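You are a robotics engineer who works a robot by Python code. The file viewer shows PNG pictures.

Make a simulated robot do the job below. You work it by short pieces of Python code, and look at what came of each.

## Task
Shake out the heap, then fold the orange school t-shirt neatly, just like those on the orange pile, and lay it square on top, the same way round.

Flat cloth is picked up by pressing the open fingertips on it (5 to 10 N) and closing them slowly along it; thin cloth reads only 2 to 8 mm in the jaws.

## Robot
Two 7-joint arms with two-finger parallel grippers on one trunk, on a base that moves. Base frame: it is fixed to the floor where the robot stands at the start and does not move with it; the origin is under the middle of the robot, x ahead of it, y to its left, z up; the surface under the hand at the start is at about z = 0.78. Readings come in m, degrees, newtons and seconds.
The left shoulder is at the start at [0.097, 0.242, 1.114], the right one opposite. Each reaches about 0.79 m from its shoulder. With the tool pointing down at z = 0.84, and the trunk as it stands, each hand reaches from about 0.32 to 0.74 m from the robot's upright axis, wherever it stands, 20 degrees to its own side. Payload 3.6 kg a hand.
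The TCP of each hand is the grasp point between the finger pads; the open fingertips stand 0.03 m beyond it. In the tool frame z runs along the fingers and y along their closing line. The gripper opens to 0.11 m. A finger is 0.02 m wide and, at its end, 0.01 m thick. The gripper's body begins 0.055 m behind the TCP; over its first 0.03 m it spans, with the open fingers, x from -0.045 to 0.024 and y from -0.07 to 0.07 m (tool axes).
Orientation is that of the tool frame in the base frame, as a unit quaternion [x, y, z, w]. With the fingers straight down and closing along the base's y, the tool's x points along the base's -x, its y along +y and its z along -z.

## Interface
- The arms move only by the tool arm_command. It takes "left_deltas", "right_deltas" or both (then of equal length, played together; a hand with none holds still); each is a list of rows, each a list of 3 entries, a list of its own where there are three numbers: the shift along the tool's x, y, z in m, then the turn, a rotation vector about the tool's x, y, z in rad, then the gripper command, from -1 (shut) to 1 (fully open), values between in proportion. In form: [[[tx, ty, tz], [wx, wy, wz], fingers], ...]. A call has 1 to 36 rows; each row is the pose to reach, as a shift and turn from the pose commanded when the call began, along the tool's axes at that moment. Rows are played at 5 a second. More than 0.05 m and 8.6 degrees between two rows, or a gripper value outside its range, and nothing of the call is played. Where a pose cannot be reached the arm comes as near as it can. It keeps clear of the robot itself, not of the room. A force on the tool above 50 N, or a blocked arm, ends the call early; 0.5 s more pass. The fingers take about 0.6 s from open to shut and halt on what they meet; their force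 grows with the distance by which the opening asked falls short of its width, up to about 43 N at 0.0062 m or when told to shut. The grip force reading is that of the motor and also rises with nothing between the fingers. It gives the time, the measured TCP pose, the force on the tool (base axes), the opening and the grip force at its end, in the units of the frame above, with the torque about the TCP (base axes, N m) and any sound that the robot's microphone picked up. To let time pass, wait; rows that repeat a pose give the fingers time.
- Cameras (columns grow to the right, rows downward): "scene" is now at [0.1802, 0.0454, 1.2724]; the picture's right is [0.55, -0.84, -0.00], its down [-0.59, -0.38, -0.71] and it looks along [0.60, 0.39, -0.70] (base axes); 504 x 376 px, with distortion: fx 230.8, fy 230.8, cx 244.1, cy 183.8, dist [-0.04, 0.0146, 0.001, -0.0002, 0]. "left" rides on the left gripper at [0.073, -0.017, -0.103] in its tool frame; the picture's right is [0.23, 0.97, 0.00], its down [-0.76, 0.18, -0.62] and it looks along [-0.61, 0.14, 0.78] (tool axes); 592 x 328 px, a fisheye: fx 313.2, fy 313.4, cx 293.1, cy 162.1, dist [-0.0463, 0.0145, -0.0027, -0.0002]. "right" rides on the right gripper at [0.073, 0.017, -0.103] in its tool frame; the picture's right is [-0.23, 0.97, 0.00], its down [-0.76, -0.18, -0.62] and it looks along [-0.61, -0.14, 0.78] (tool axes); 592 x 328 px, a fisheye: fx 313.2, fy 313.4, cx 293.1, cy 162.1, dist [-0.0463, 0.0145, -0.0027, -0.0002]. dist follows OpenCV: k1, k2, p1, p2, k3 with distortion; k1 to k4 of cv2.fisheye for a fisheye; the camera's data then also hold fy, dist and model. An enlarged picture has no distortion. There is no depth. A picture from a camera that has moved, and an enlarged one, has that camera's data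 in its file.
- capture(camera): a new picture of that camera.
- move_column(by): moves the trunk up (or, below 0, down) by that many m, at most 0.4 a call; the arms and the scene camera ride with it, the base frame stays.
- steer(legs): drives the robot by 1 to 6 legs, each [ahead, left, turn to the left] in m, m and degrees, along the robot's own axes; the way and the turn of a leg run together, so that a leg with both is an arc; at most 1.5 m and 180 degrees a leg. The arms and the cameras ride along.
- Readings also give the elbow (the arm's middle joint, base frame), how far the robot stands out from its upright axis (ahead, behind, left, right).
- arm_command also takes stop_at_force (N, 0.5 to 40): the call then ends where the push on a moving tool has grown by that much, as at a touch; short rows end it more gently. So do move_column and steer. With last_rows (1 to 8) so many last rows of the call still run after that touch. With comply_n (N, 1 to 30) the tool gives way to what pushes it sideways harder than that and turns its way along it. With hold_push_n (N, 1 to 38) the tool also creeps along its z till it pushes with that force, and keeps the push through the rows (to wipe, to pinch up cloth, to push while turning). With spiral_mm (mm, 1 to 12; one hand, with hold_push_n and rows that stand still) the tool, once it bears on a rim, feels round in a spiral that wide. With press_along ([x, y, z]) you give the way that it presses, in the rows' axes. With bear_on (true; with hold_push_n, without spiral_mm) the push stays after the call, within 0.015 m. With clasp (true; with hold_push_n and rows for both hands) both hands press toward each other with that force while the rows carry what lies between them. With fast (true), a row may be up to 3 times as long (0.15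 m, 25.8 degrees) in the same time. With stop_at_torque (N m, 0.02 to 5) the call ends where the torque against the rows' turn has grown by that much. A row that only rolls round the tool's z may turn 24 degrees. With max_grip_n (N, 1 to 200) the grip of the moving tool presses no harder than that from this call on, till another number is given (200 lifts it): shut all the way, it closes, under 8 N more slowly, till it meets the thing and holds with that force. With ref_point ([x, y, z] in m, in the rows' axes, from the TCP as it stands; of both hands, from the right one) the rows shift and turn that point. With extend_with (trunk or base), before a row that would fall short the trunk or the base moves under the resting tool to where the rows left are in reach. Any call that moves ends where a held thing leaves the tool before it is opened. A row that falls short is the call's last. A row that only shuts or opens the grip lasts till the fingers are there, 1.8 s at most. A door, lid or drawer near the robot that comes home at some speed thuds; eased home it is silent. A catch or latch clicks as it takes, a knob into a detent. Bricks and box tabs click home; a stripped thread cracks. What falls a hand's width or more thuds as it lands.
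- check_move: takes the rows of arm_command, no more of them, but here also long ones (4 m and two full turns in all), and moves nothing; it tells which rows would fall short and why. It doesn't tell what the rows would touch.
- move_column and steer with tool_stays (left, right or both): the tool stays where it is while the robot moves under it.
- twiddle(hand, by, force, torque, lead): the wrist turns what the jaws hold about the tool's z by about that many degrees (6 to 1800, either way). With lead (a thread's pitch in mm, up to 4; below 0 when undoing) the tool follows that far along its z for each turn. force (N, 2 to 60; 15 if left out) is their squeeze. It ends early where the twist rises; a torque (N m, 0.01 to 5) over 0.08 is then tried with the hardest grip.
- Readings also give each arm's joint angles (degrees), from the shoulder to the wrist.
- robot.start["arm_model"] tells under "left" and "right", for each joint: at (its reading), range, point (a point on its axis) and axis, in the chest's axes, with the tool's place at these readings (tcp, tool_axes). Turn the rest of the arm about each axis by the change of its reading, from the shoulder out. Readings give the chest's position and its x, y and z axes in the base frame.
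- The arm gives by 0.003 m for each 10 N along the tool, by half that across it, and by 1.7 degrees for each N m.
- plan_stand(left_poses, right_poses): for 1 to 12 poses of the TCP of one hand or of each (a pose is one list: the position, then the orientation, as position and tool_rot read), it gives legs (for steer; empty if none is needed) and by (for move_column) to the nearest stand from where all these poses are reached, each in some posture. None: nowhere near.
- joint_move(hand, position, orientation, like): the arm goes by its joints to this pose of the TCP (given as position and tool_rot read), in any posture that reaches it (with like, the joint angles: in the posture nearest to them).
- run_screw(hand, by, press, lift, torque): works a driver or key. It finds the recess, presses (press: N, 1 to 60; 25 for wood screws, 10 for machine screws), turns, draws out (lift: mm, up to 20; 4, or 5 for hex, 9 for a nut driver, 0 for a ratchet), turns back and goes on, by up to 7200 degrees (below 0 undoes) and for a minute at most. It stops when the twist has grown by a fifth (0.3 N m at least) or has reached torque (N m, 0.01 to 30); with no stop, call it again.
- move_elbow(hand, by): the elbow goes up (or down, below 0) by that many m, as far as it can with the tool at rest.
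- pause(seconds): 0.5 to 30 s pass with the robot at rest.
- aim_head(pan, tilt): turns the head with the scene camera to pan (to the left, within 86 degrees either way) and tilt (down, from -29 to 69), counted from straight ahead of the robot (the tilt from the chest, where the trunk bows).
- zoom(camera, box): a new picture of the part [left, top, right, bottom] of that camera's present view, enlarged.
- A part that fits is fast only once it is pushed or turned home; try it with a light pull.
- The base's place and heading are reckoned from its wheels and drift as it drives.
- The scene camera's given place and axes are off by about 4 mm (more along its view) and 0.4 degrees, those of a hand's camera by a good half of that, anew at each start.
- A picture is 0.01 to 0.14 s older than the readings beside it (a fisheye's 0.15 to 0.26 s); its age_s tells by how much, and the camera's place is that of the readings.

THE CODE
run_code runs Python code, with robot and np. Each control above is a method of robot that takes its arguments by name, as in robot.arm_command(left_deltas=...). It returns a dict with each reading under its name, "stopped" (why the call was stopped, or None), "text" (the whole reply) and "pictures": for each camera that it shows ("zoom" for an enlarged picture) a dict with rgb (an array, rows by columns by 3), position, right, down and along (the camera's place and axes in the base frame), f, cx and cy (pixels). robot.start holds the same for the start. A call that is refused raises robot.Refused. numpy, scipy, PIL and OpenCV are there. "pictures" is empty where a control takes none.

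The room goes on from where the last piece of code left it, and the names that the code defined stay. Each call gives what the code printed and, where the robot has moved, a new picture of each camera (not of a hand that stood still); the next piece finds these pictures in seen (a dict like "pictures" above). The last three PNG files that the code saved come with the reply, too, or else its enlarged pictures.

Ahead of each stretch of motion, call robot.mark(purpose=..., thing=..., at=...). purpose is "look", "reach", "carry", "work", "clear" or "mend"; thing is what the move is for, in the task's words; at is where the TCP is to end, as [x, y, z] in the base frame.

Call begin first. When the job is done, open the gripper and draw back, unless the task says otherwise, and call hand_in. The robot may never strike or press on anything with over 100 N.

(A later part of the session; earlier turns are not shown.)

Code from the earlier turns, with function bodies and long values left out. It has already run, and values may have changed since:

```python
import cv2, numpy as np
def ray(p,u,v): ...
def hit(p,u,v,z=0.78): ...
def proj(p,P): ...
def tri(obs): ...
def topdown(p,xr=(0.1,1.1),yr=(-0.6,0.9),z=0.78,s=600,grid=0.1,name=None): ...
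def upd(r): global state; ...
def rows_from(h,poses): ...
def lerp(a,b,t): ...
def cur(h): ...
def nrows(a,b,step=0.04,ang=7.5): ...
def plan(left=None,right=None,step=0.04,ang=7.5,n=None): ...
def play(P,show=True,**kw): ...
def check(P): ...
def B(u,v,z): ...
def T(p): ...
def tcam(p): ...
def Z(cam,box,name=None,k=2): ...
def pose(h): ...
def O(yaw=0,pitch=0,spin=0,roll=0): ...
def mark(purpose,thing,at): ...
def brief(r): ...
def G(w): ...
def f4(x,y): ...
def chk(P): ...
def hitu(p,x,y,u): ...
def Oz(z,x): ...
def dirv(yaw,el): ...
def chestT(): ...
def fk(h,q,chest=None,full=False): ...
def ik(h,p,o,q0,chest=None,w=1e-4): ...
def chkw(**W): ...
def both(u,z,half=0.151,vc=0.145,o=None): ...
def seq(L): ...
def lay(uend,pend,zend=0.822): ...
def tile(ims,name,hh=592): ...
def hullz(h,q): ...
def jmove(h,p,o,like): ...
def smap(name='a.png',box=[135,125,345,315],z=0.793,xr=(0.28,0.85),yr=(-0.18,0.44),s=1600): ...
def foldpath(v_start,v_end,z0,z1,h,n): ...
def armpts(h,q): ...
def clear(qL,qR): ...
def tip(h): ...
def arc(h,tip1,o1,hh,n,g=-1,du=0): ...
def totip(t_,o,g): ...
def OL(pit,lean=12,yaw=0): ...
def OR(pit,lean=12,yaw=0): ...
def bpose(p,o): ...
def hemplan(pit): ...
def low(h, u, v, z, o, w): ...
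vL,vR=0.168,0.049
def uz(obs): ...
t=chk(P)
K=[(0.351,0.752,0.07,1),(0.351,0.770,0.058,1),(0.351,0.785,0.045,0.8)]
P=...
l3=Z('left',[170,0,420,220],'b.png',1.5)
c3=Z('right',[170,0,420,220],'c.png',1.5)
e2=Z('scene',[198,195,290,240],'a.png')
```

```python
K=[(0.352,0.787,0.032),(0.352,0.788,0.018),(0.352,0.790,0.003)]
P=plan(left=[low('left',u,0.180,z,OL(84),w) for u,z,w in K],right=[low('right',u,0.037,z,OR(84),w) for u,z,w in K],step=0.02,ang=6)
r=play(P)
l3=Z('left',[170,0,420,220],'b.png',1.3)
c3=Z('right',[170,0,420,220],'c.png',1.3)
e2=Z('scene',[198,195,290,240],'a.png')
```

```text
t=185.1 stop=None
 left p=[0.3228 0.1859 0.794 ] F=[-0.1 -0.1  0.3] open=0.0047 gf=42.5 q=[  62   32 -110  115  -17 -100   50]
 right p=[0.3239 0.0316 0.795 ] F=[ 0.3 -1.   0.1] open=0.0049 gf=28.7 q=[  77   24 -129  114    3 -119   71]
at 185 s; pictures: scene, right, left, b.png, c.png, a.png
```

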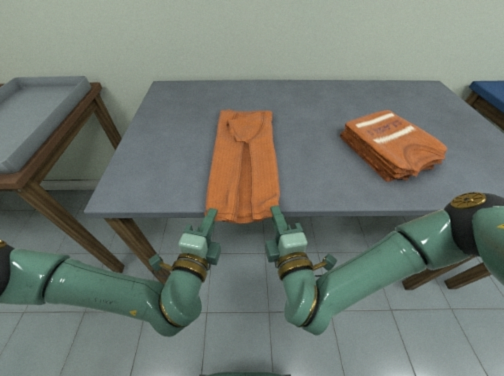

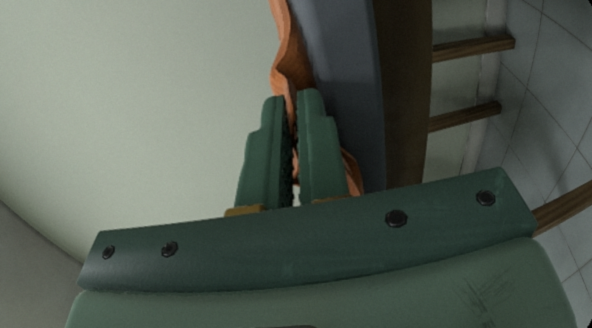

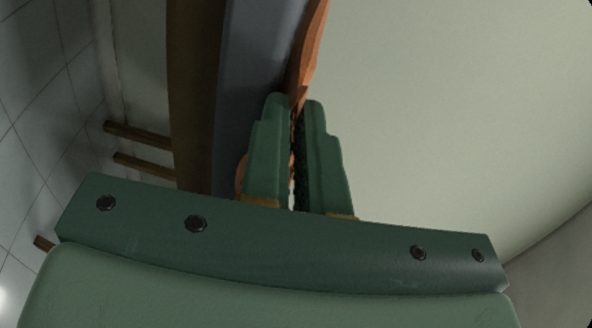

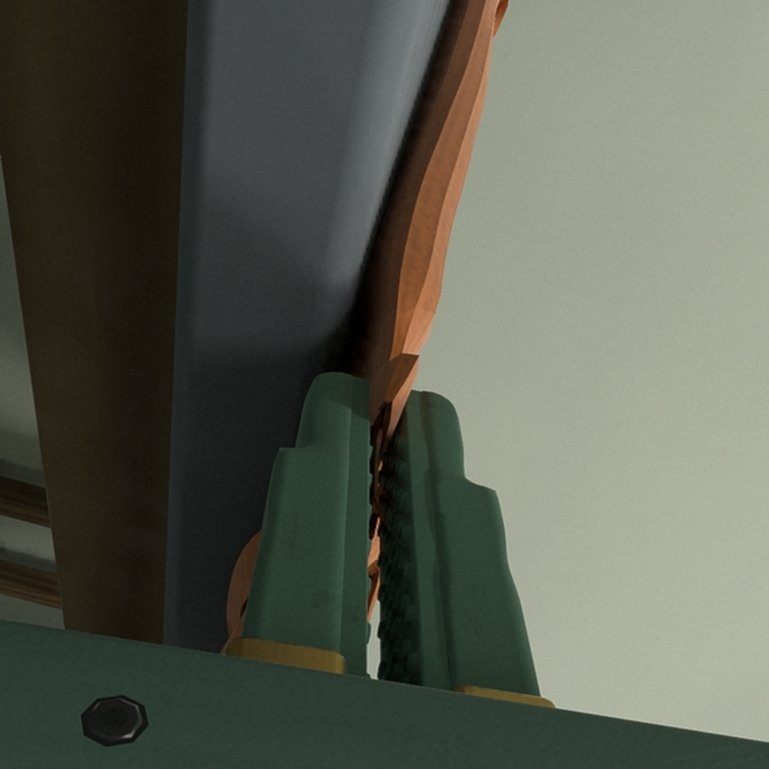

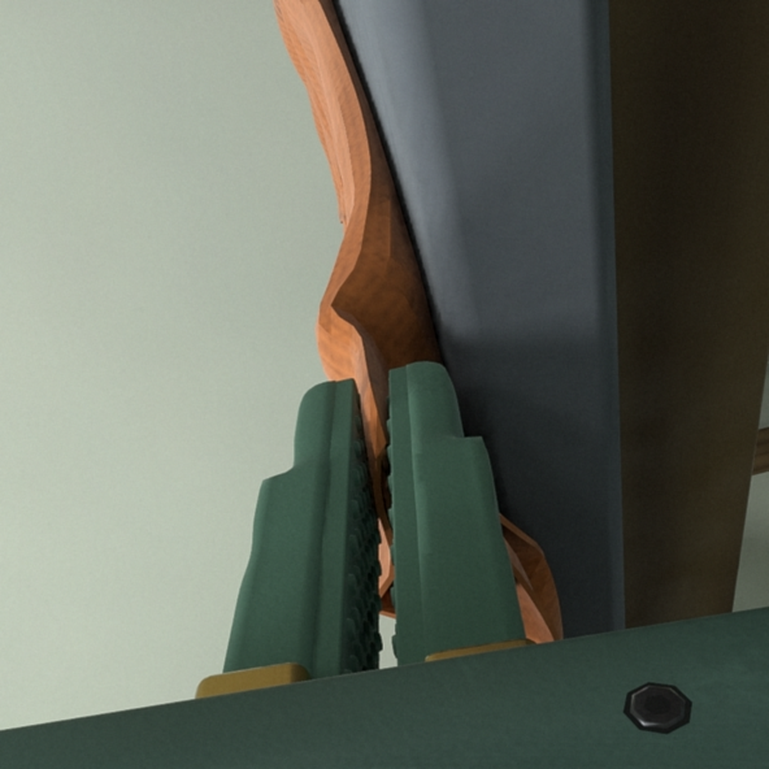

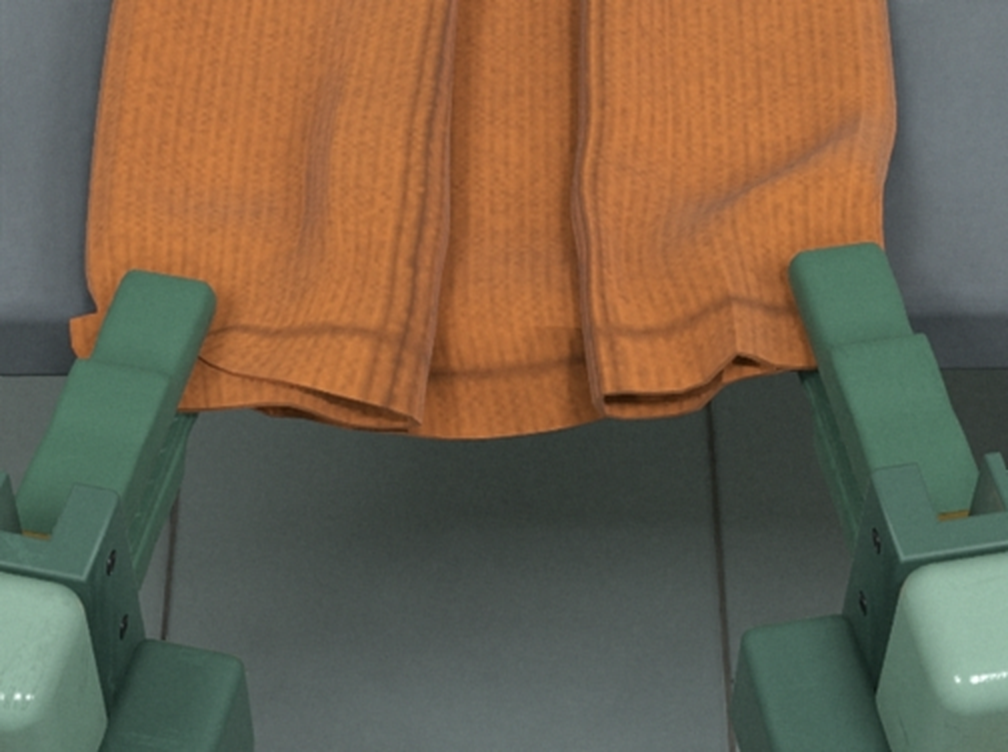

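```python
def two(u,z,pit,g=-1,vl=0.183,vr=0.034,dl=(0,0),dr=(0,0),lean=12):
    return totip([u+dl[0],vl,z+dl[1]],OL(pit,lean),g),totip([u+dr[0],vr,z+dr[1]],OR(pit,lean),g)
def plan2(L,**kw): return plan(left=[a for a,b in L],right=[b for a,b in L],**kw)
L=[two(0.325,0.83,75,dr=(-0.008,0.003)),two(0.295,0.91,55,dr=(-0.005,0.006)),two(0.28,1.0,35,dr=(-0.003,0.008))]
P=plan2(L,step=0.025,ang=6);t=chk(P);print(len(P['left']),t[:700])
if 'every row' in t:
    mark('work','orange t-shirt: fold in half',P['left'][-1][0])
    r=play(P)
    l3=Z('left',[130,0,520,260],'b.png',1.5)
```

```text
11 left hand would fall short: row 6, 7, 8, 9, 10, 11 (row 6: joint 4 at its end (1 is at the shoulder); short by 0.01 m and 2.0 degrees; another posture of the arm reaches the last pose; with extend_with the robot looks for a place from which the rows are in reach)
right hand would fall short: row 6, 7, 8, 9, 10, 11 (row 6: joint 4 at its end (1 is at the shoulder); short by 0.017 m and 3.0 degrees; another posture of the arm reaches the last pose; with extend_with the robot looks for a place from which the rows are in reach)
at 185 s; pictures: scene
```

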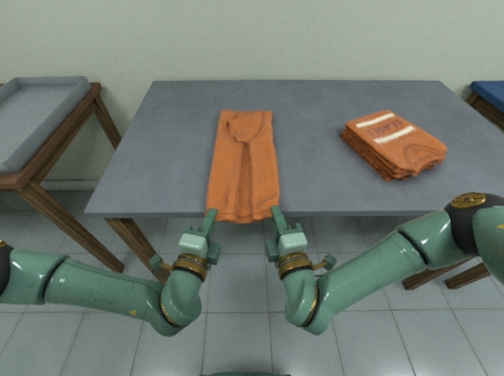

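```python
for p1,p2,p3,u3 in((55,25,15,0.285),(50,15,8,0.285),(50,15,10,0.30)):
    L=[two(0.335,0.83,p1,dr=(-0.008,0.003)),two(0.305,0.91,p2,dr=(-0.005,0.006)),two(u3,1.0,p3,dr=(-0.003,0.008))]
    P=plan2(L,step=0.025,ang=7);t=chk(P);print(len(P['left']),t[:500])
    if 'every row' in t: break
if 'every row' in t:
    mark('work','orange t-shirt: fold in half',P['left'][-1][0])
    r=play(P)
    l3=Z('left',[130,0,520,260],'b.png',1.5)
```

```text
14 every row is in reach
t=188.5 stop=None
 left p=[0.2773 0.1885 1.0285] F=[ 0.  -0.2 -0.4] open=0.0047 gf=43.0 q=[ 106   36  -75  128  124 -110   36]
 right p=[0.2743 0.0285 1.0366] F=[ 0.3 -0.  -0.4] open=0.0043 gf=26.3 q=[127  37 -94 128 123 -89  27]
at 189 s; pictures: scene, right, left, b.png
```

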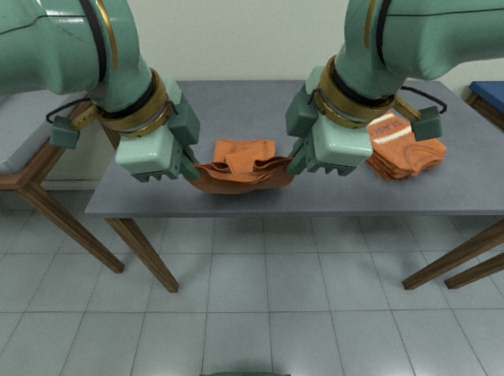

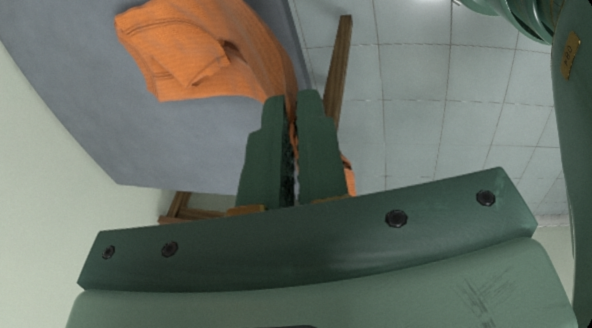

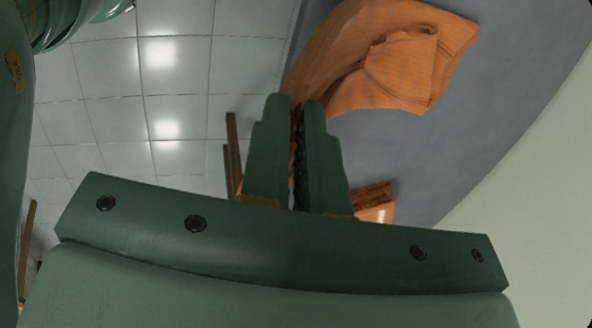

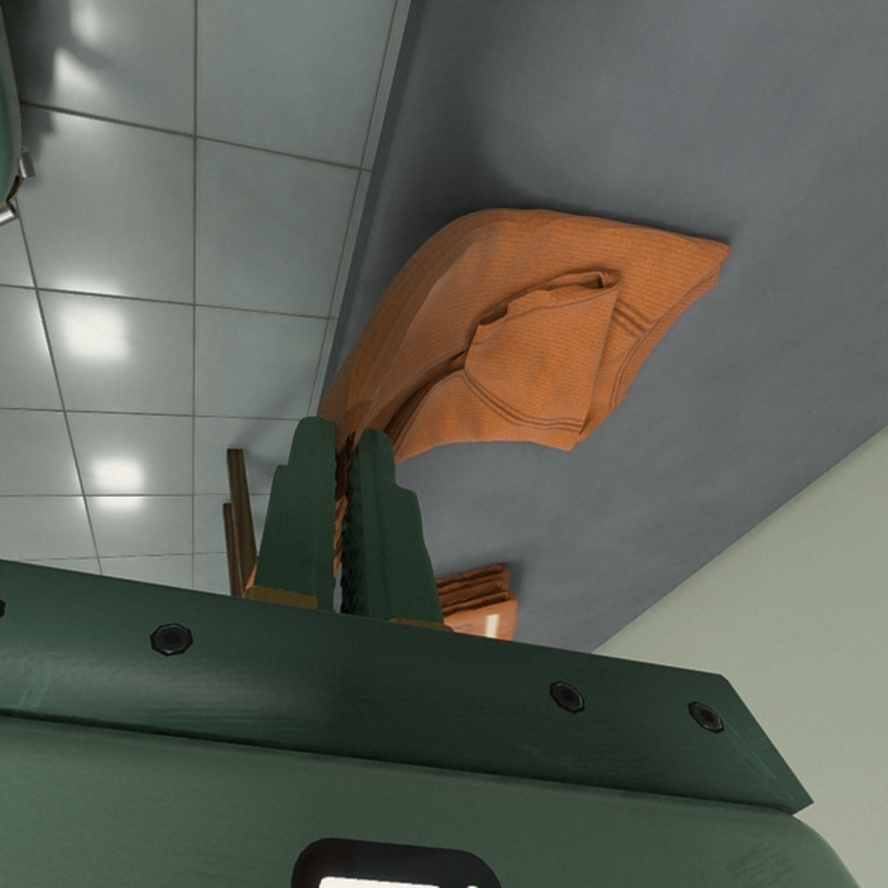

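```python
e3=Z('scene',[185,120,305,210],'a.png')
c3=Z('right',[100,0,310,130],'b.png',1.5)
l4=Z('left',[330,0,500,130],'c.png',1.5)
sc=tcam(seen['scene'])
print('shL',tri([(sc,215,141),(l3,731/1.5,246/1.5)]))
print('shR',tri([(sc,275,142),(l3,572/1.5,449/1.5),(tcam(seen['right']),115,16)]))
```

```text
shL (array([0.5935, 0.1981, 0.8133]), array([0.0014, 0.0014]))
shR (array([0.5873, 0.0157, 0.8107]), array([0.0025, 0.0053, 0.0078]))
at 189 s; pictures: a.png, b.png, c.png
```

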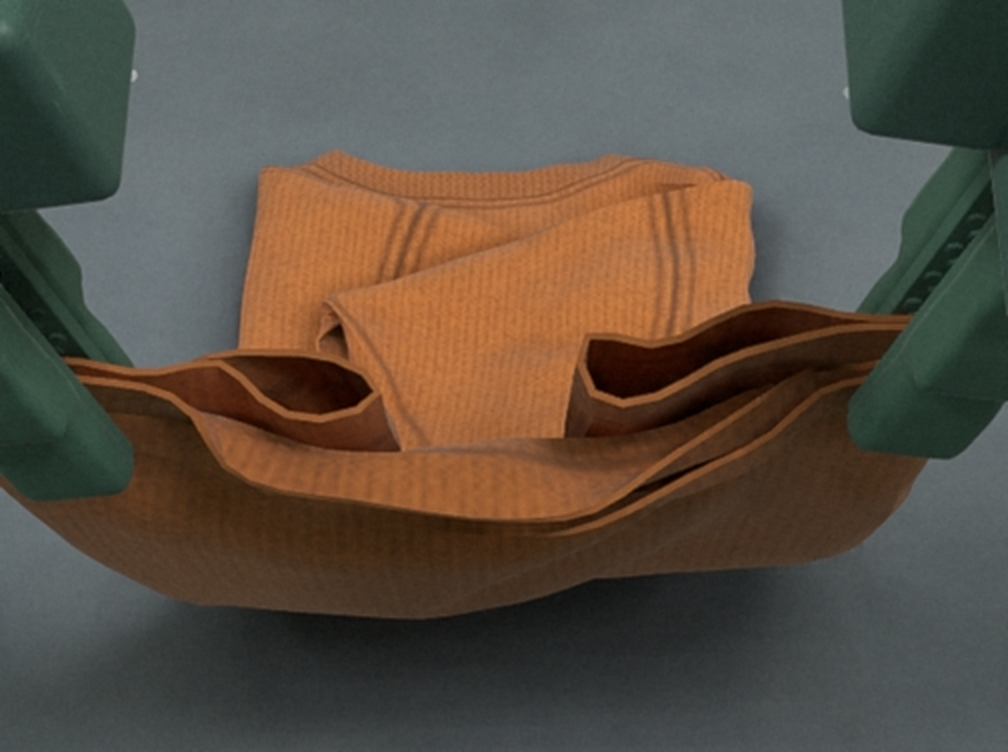

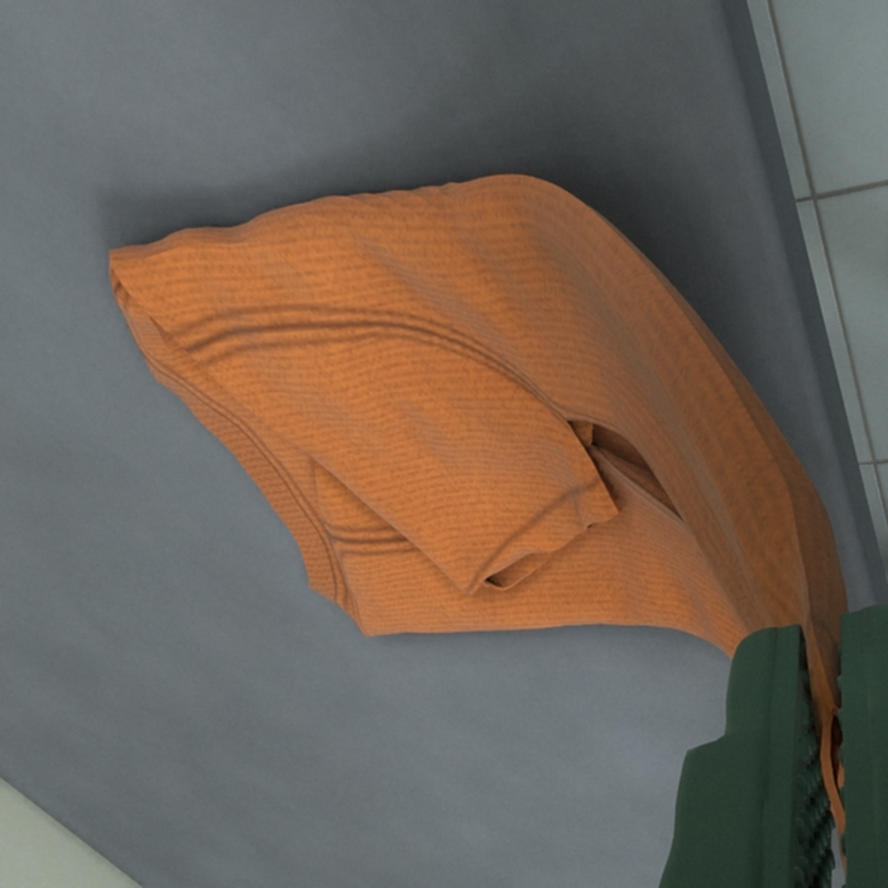

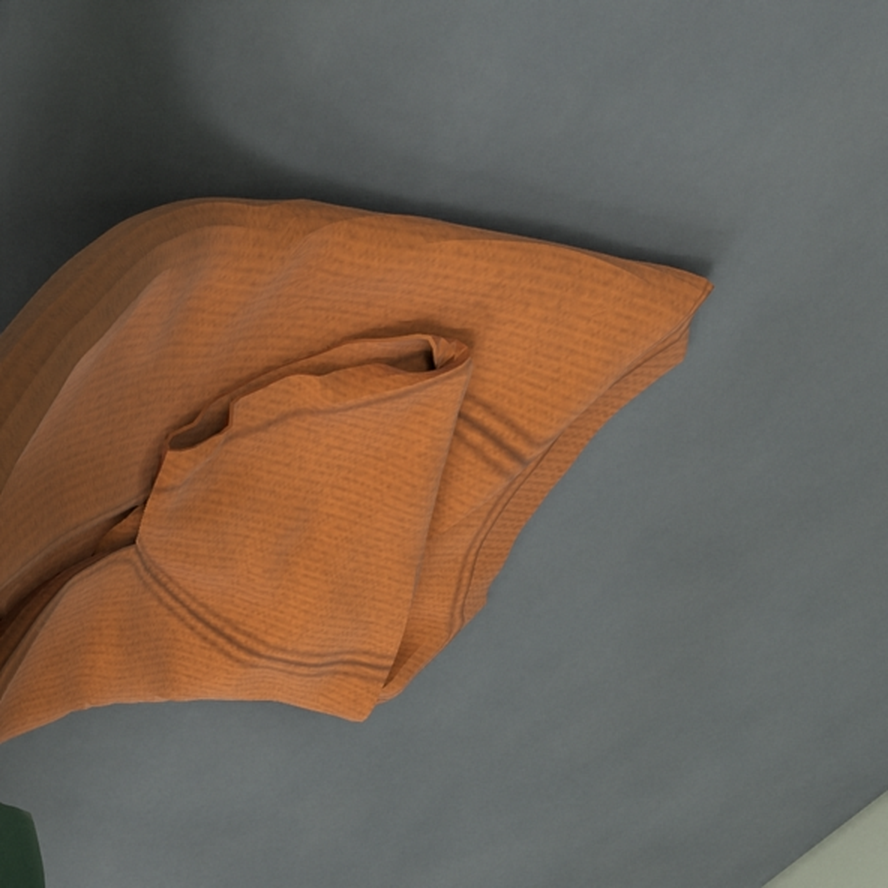

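```python
L=[two(0.335,0.952,-5,vl=0.186,vr=0.031,dr=(0.002,0.008))]
P=plan2(L,step=0.02,ang=6);t=chk(P);print(len(P['left']),t[:500])
if 'every row' in t:
    mark('work','orange t-shirt: fold in half',[0.565,0.19,0.84])
    r=play(P)
    r=upd(robot.steer(legs=[[0.17,0.0,0.0]])); print(r['robot x, y, heading'],r['stopped']); brief(r)
    e3=Z('scene',[165,150,335,300],'a.png')
```

```text
5 every row is in reach
t=190.4 stop=None
 left p=[0.3375 0.1917 0.9803] F=[ 0.1 -0.  -0.6] open=0.0047 gf=42.9 q=[  99   31  -76  102  136 -114   19]
 right p=[0.3401 0.0251 0.9893] F=[-0.2  0.1  0. ] open=0.0043 gf=26.9 q=[116  32 -97 102 138 -94   7]
[-0.0166, 0.1053, 21.7] None
t=193.3 stop=None
 left p=[0.5062 0.1961 0.9801] F=[ 0.1  0.2 -0.5] open=0.0047 gf=43.0 q=[  99   31  -76  102  136 -114   19]
 right p=[0.5095 0.0292 0.9884] F=[ 0.6  0.1 -0.1] open=0.0043 gf=26.6 q=[116  32 -97 102 139 -95   7]
at 193 s; pictures: scene, right, left, a.png
```

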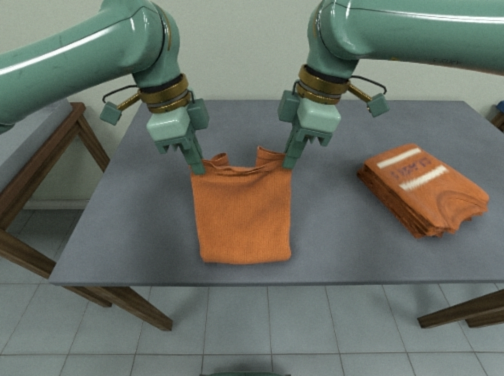

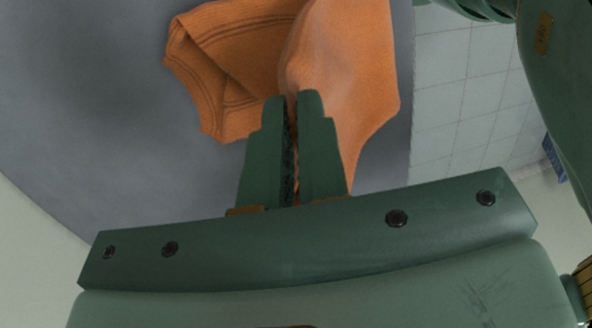

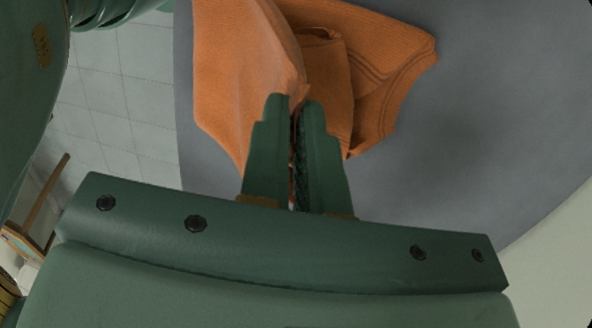

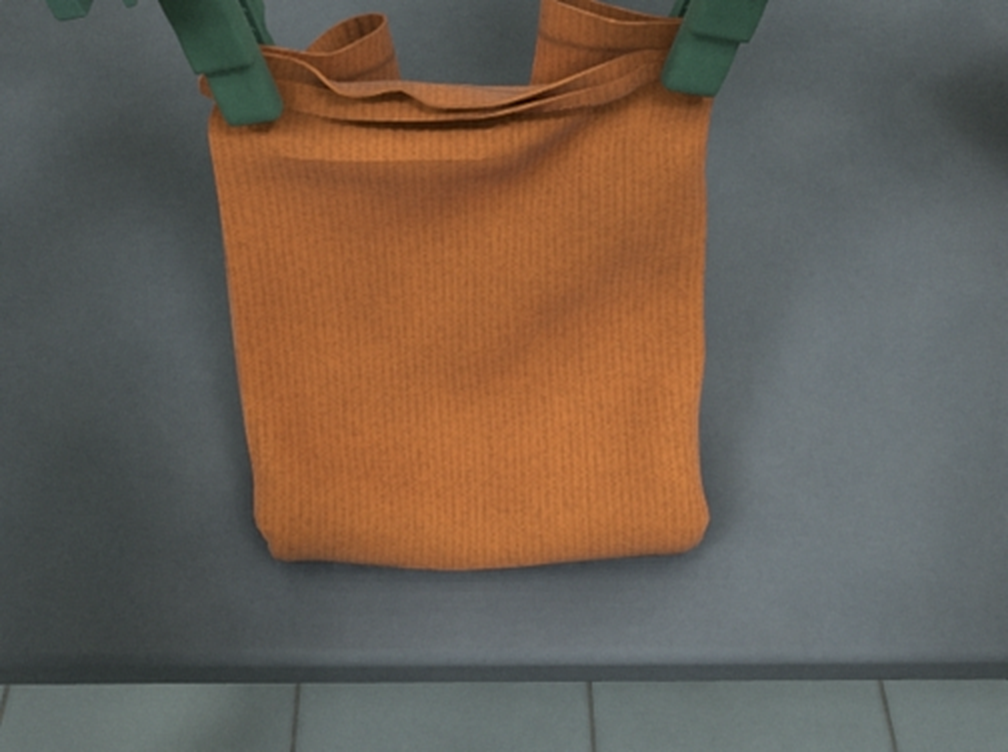

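```python
c3=Z('right',[150,0,310,160],'b.png',1.5)
l4=Z('left',[290,10,450,170],'c.png',1.5)
print([hit(e3,x/2,y/2,0.795) for x,y in((275,557),(450,570),(700,548))],hit(e3,300/2,665/2,0.783))
```

```text
[array([0.3935, 0.1935, 0.795 ]), array([0.3888, 0.1205, 0.795 ]), array([0.3993, 0.016 , 0.795 ])] [0.3541 0.1802 0.783 ]
at 196 s; pictures: b.png, c.png
```

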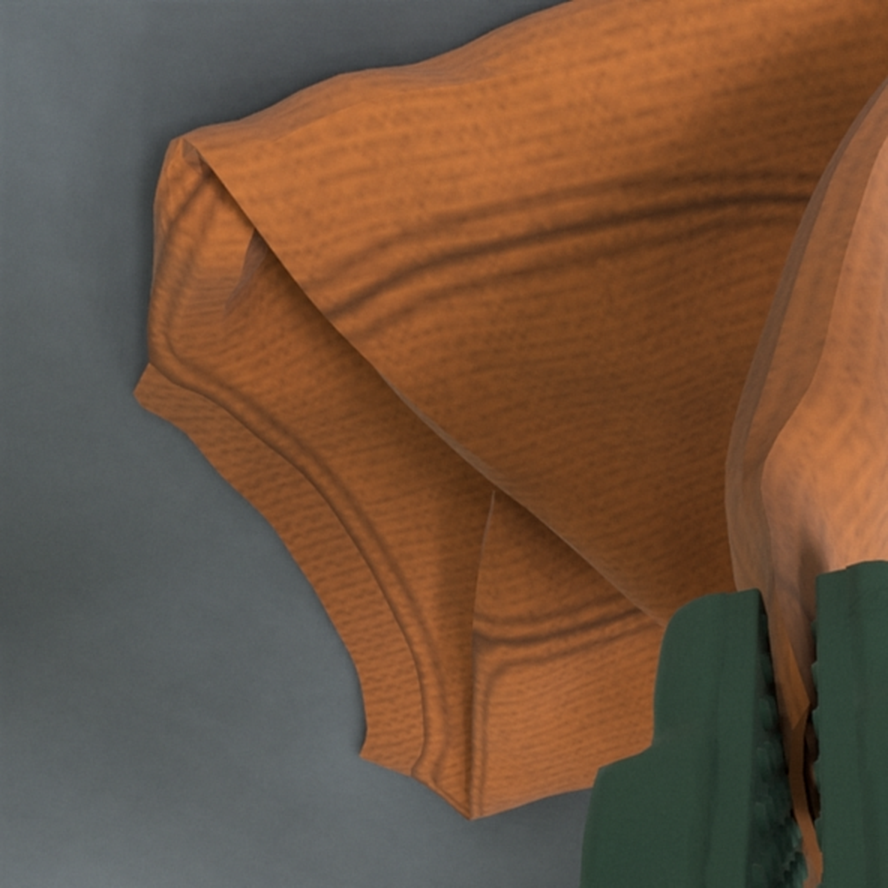

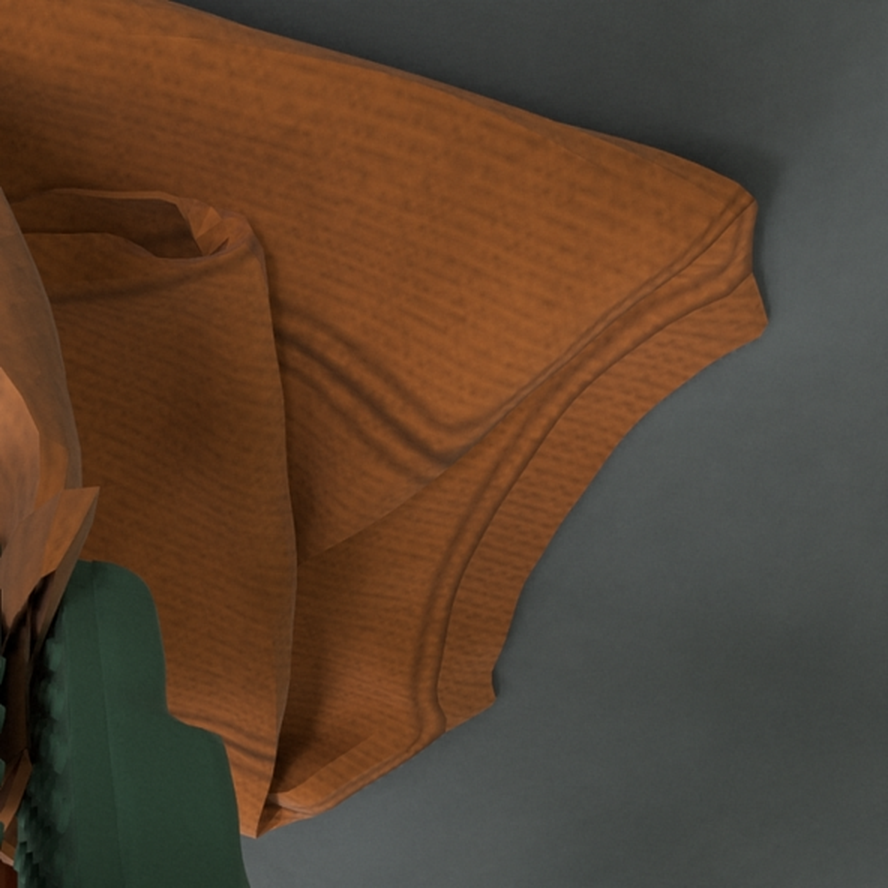

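```python
F={}
for k,a_,b_ in (('neckR',(134,397),(494,699)),('neckL',(361,755),(768,325)),('shL',(472,820),(756,200)),('shR',(180,138),(258,837))):
    X,e=tri([(c3,a_[0]/1.5,a_[1]/1.5),(l4,b_[0]/1.5,b_[1]/1.5)]);F[k]=X;print(k,X,e.round(4),hit(c3,a_[0]/1.5,a_[1]/1.5,0.79),hit(l4,b_[0]/1.5,b_[1]/1.5,0.79))
for pit in (-45,-35,-28):
    L=[two(0.55,0.89,(pit-5)/2,vl=0.186,vr=0.031,dr=(0.005,0.006)),two(0.585,0.825,pit,vl=0.185,vr=0.031,dr=(0.006,0.003))]
    P=plan2(L,step=0.02,ang=6);t=chk(P);print(pit,len(P['left']),t[:500])
```

```text
neckR [0.6337 0.0652 0.7881] [0.0019 0.0019] [0.6308 0.0639 0.79  ] [0.6349 0.0661 0.79  ]
neckL [0.6358 0.1731 0.7874] [0.0028 0.0028] [0.6315 0.1699 0.79  ] [0.6377 0.1738 0.79  ]
shL [0.6146 0.1972 0.7969] [0.0031 0.0031] [0.614  0.2023 0.79  ] [0.6211 0.1946 0.79  ]
shR [0.5898 0.0157 0.8098] [0.0008 0.0008] [0.5957 0.0214 0.79  ] [ 0.598  -0.0055  0.79  ]
-45 10 left hand would fall short: row 9, 10 (row 9: joint 5 at its end (1 is at the shoulder); short by 0.015 m and 3.0 degrees; the last pose is in reach with the trunk moved by -0.2 m; with extend_with the robot looks for a place from which the rows are in reach)
right hand would fall short: row 9, 10 (row 9: joint 5 at its end (1 is at the shoulder); short by 0.015 m and 3.0 degrees; the last pose is in reach with the trunk moved by -0.2 m; with extend_with the robot looks for a place from which th
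-35 10 left hand would fall short: row 10 (row 10: the arm is stretched; short by 0.007 m and 1.0 degrees; the last pose is in reach with the trunk moved by -0.1 m; with extend_with the robot looks for a place from which the rows are in reach)
right hand would fall short: row 10 (row 10: the arm is stretched; short by 0.008 m and 1.0 degrees; the last pose is in reach with the trunk moved by -0.15 m; with extend_with the robot looks for a place from which the rows are in reach)
-28 10 every row is in reach
at 196 s; pictures: scene
```

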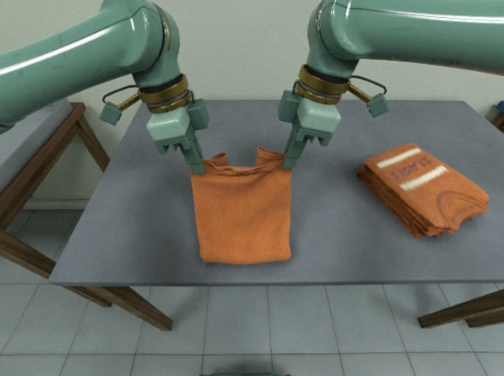

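```python
P=plan2([two(0.53,0.885,-20,vl=0.186,vr=0.031,dr=(0.005,0.006))],step=0.02,ang=6)
r=play(P,show=False)
r=upd(robot.steer(legs=[[0.04,0.0,0.0]])); print(r['robot x, y, heading'],r['stopped']); brief(r)
for pit in (-38,-33,-28):
    L=[two(0.597,0.822,pit,vl=0.184,vr=0.030,dr=(0.008,0.003))]
    P=plan2(L,step=0.015,ang=6);t=chk(P);print(pit,len(P['left']),t[:300])
    if 'every row' in t: break
if 'every row' in t:
    mark('work','orange t-shirt: fold in half',P['left'][-1][0])
    r=play(P)
    e3=Z('scene',[180,150,320,290],'a.png')
    c3=Z('right',[130,0,430,220],'b.png',1.5)
    l4=Z('left',[160,0,460,220],'c.png',1.5)
```

```text
[0.0219, 0.1221, 21.9] None
t=198.9 stop=None
 left p=[0.5788 0.192  0.9138] F=[-0.3  0.2 -0.3] open=0.0047 gf=42.8 q=[  93   23  -79   79  143 -118    9]
 right p=[0.5835 0.0254 0.9192] F=[0.2 0.2 0.3] open=0.0043 gf=26.7 q=[ 106   24  -99   79  150 -102   -4]
-38 6 every row is in reach
t=200.7 stop=None
 left p=[0.6153 0.1903 0.8446] F=[ 0.4  0.1 -0.1] open=0.0047 gf=42.8 q=[  89    0  -84   26  161 -140   -4]
 right p=[0.6231 0.024  0.8472] F=[0.5 0.5 0.6] open=0.0043 gf=27.0 q=[  90    1  -89   24  165 -139   -6]
at 201 s; pictures: scene, right, left, a.png, b.png, c.png
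```

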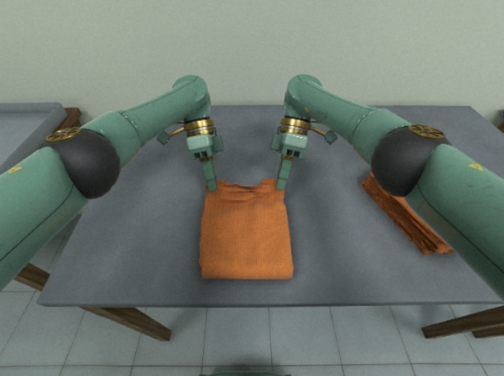

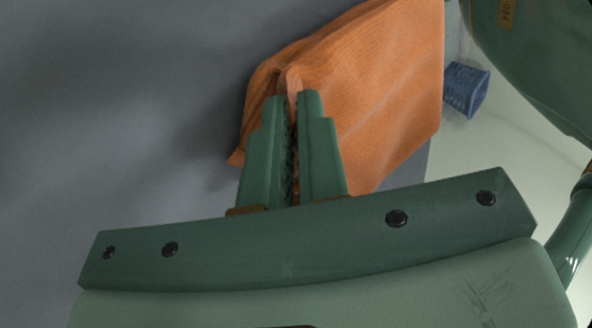

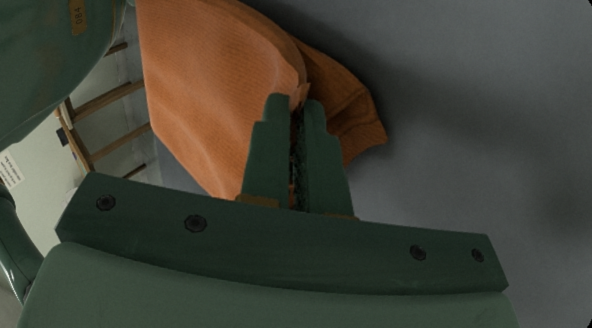

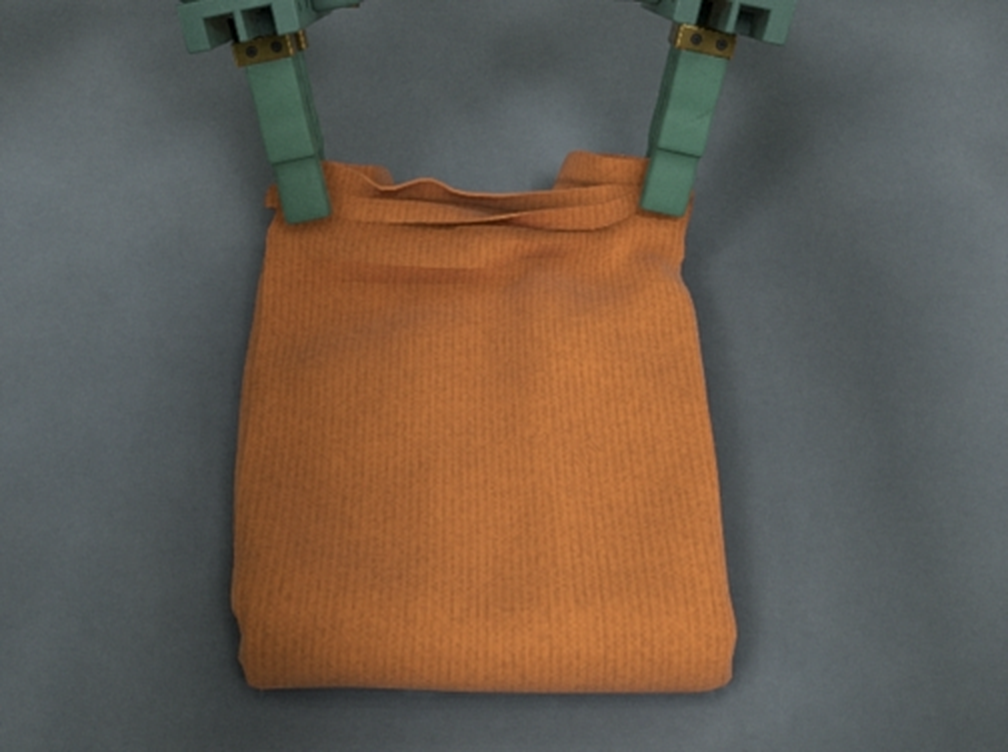

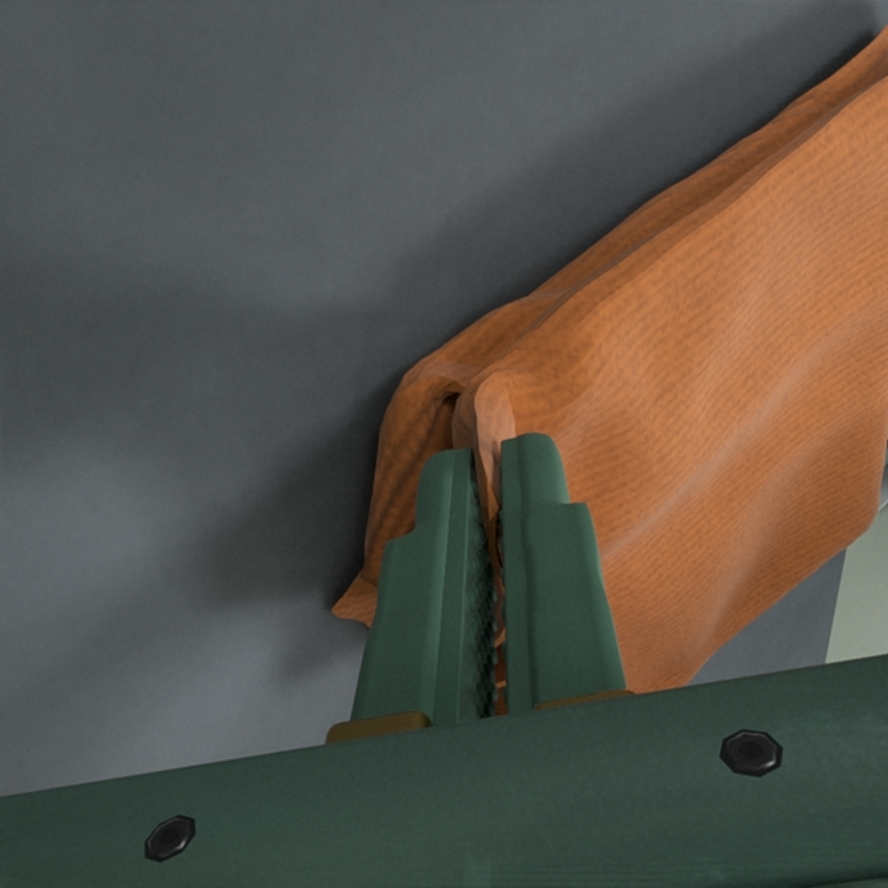

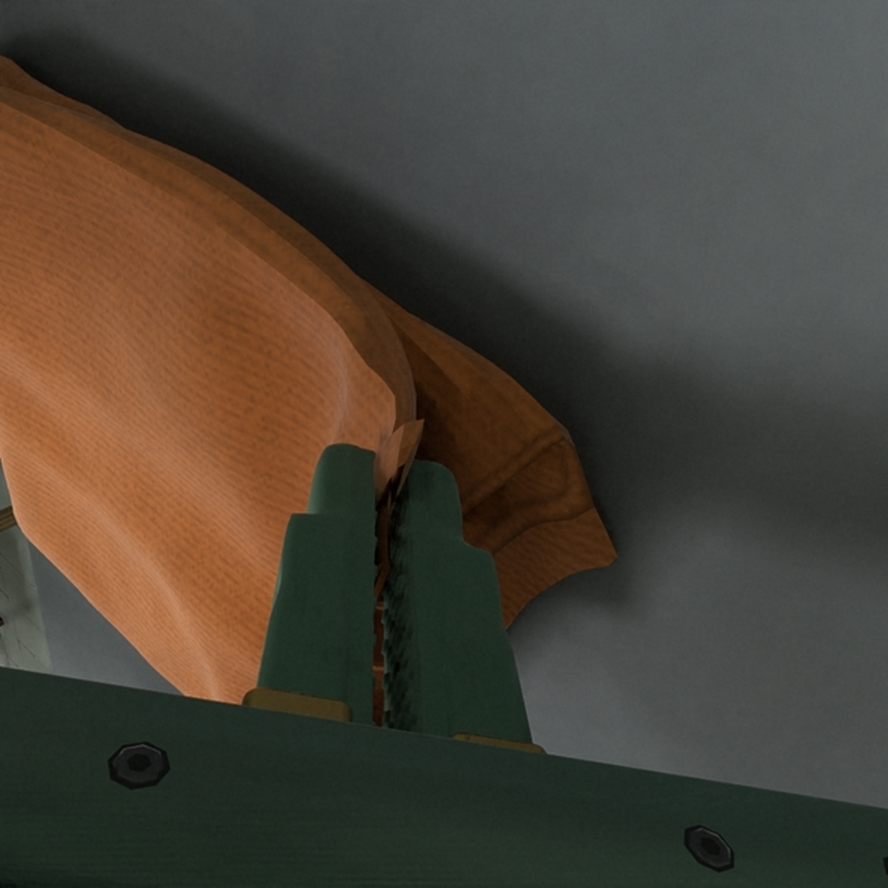

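```python
kw=dict(vl=0.183,vr=0.031)
L=[two(0.596,0.816,-35,dr=(0.007,0.003),**kw),two(0.594,0.818,-33,g=G(0.018),dr=(0.007,0.003),**kw),two(0.64,0.816,-15,g=G(0.018),dr=(0.004,0.003),**kw),two(0.625,0.875,-12,g=G(0.06),vl=0.18,vr=0.04)]
P=plan2(L,step=[0.01,0.01,0.012,0.025],ang=6);t=chk(P);print(len(P['left']),t[:500])
if 'every row' in t:
    mark('clear','orange t-shirt, hem',P['left'][-1][0])
    r=play(P)
    e3=Z('scene',[180,150,320,290],'a.png')
    c3=Z('right',[130,0,430,220],'b.png',1.5)
    l4=Z('left',[160,0,460,220],'c.png',1.5)
```

```text
9 every row is in reach
t=203.3 stop=None
 left p=[0.6308 0.1858 0.9039] F=[-0.   0.2  0.1] open=0.0598 gf=0.1 q=[  94   18  -80   69  133 -113   -1]
 right p=[0.6309 0.0331 0.9042] F=[0.2 0.  0. ] open=0.0596 gf=0.0 q=[  95   20  -82   71  134 -110   -2]
at 203 s; pictures: scene, right, left, a.png, b.png, c.png
```

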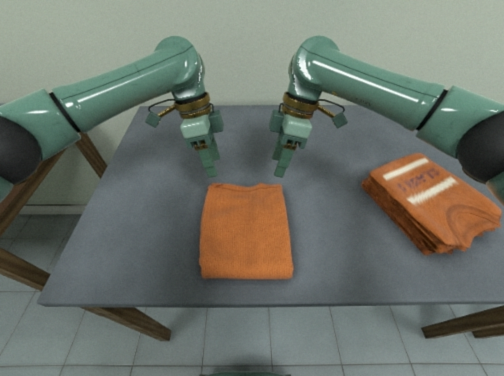

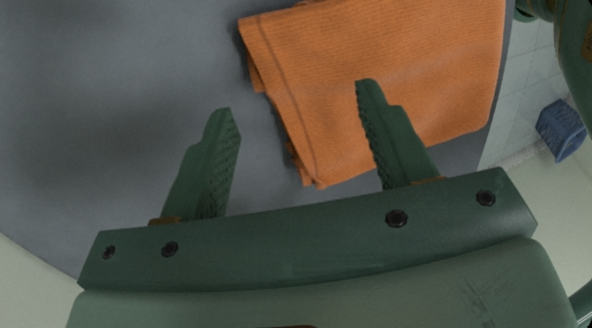

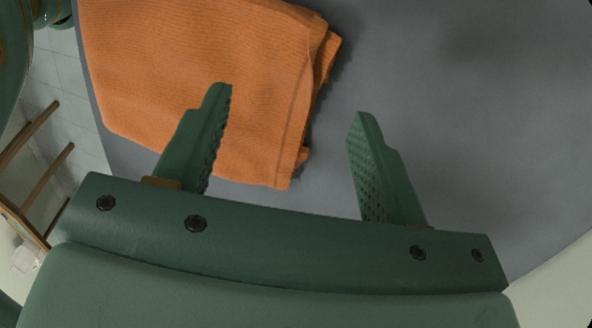

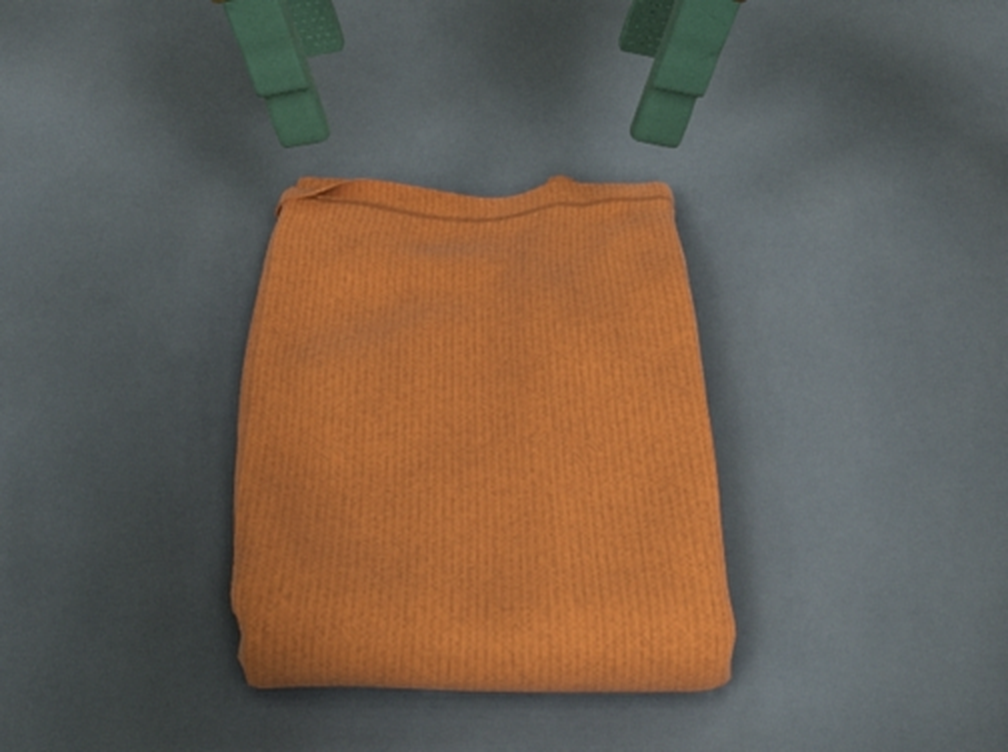

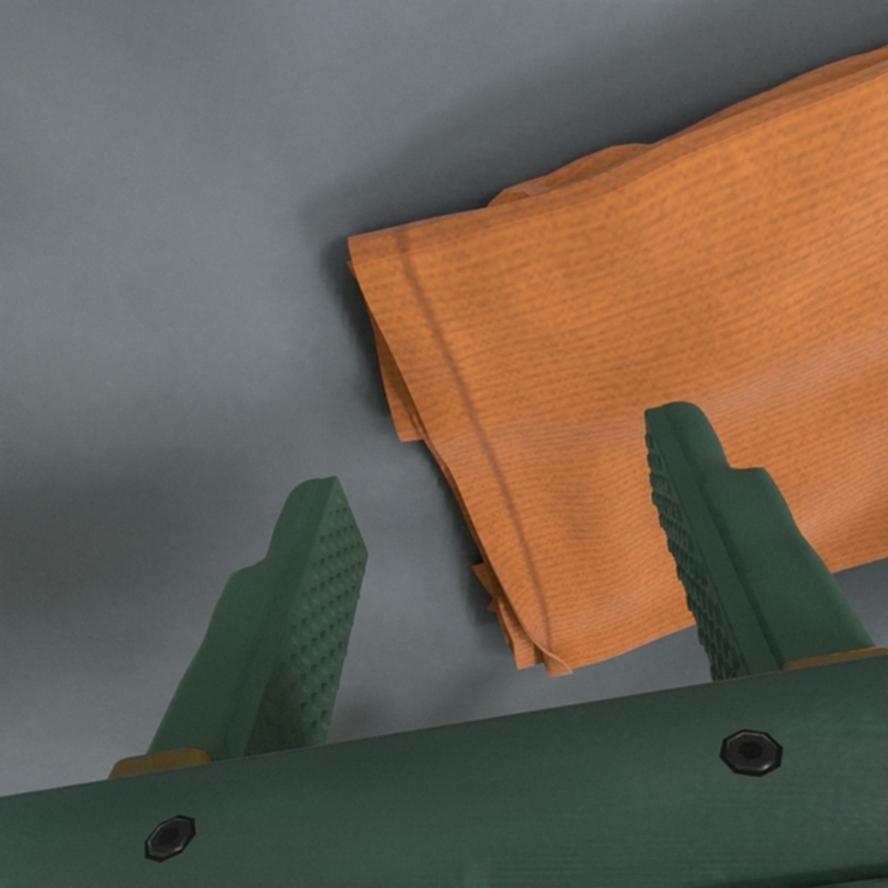

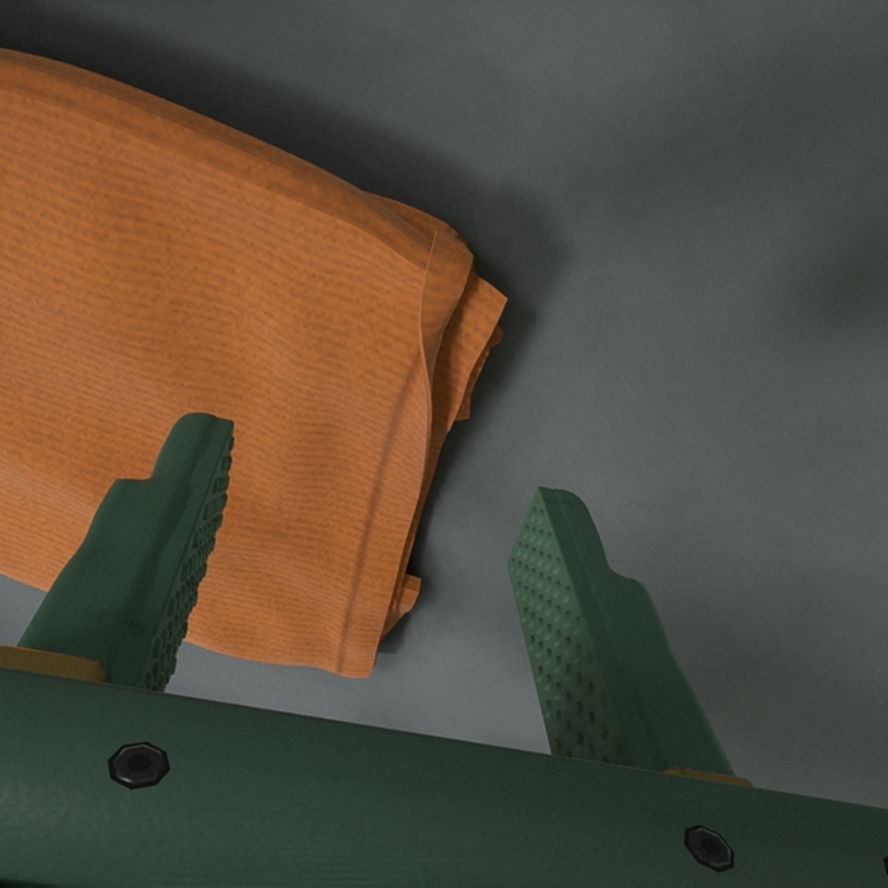

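```python
print('hemR',tri([(e3,668/2,184/2),(c3,348/1.5,238/1.5),(l4,367/1.5,678/1.5)]))
print('hemL inner',tri([(e3,299/2,178/2),(c3,518/1.5,669/1.5),(l4,508/1.5,299/1.5)]))
print('flapR',tri([(e3,558/2,176/2),(c3,400/1.5,442/1.5),(l4,421/1.5,580/1.5)]))
print('curl',tri([(c3,571/1.5,671/1.5),(l4,437/1.5,230/1.5)]))
print('curl2',tri([(e3,345/2,182/2),(l4,430/1.5,375/1.5)]))
print('neckL',tri([(c3,490/1.5,610/1.5),(l4,502/1.5,336/1.5)]))
topdown(e3,xr=(0.35,0.68),yr=(-0.04,0.26),z=0.81,s=2600,grid=0.02,name='a.png')
l5=Z('left',[280,0,370,90],'b.png',1.5)
```

```text
hemR (array([0.6376, 0.0152, 0.802 ]), array([0.002 , 0.0022, 0.0008]))
hemL inner (array([0.635 , 0.1951, 0.8081]), array([0.002 , 0.0021, 0.0023]))
flapR (array([0.6445, 0.0739, 0.7973]), array([0.0039, 0.0018, 0.0031]))
curl (array([0.6138, 0.2041, 0.8103]), array([0.0016, 0.0016]))
curl2 (array([0.6245, 0.173 , 0.8184]), array([0.0002, 0.0002]))
neckL (array([0.6377, 0.1742, 0.7887]), array([0.0019, 0.0019]))
at 203 s; pictures: a.png, b.png
```

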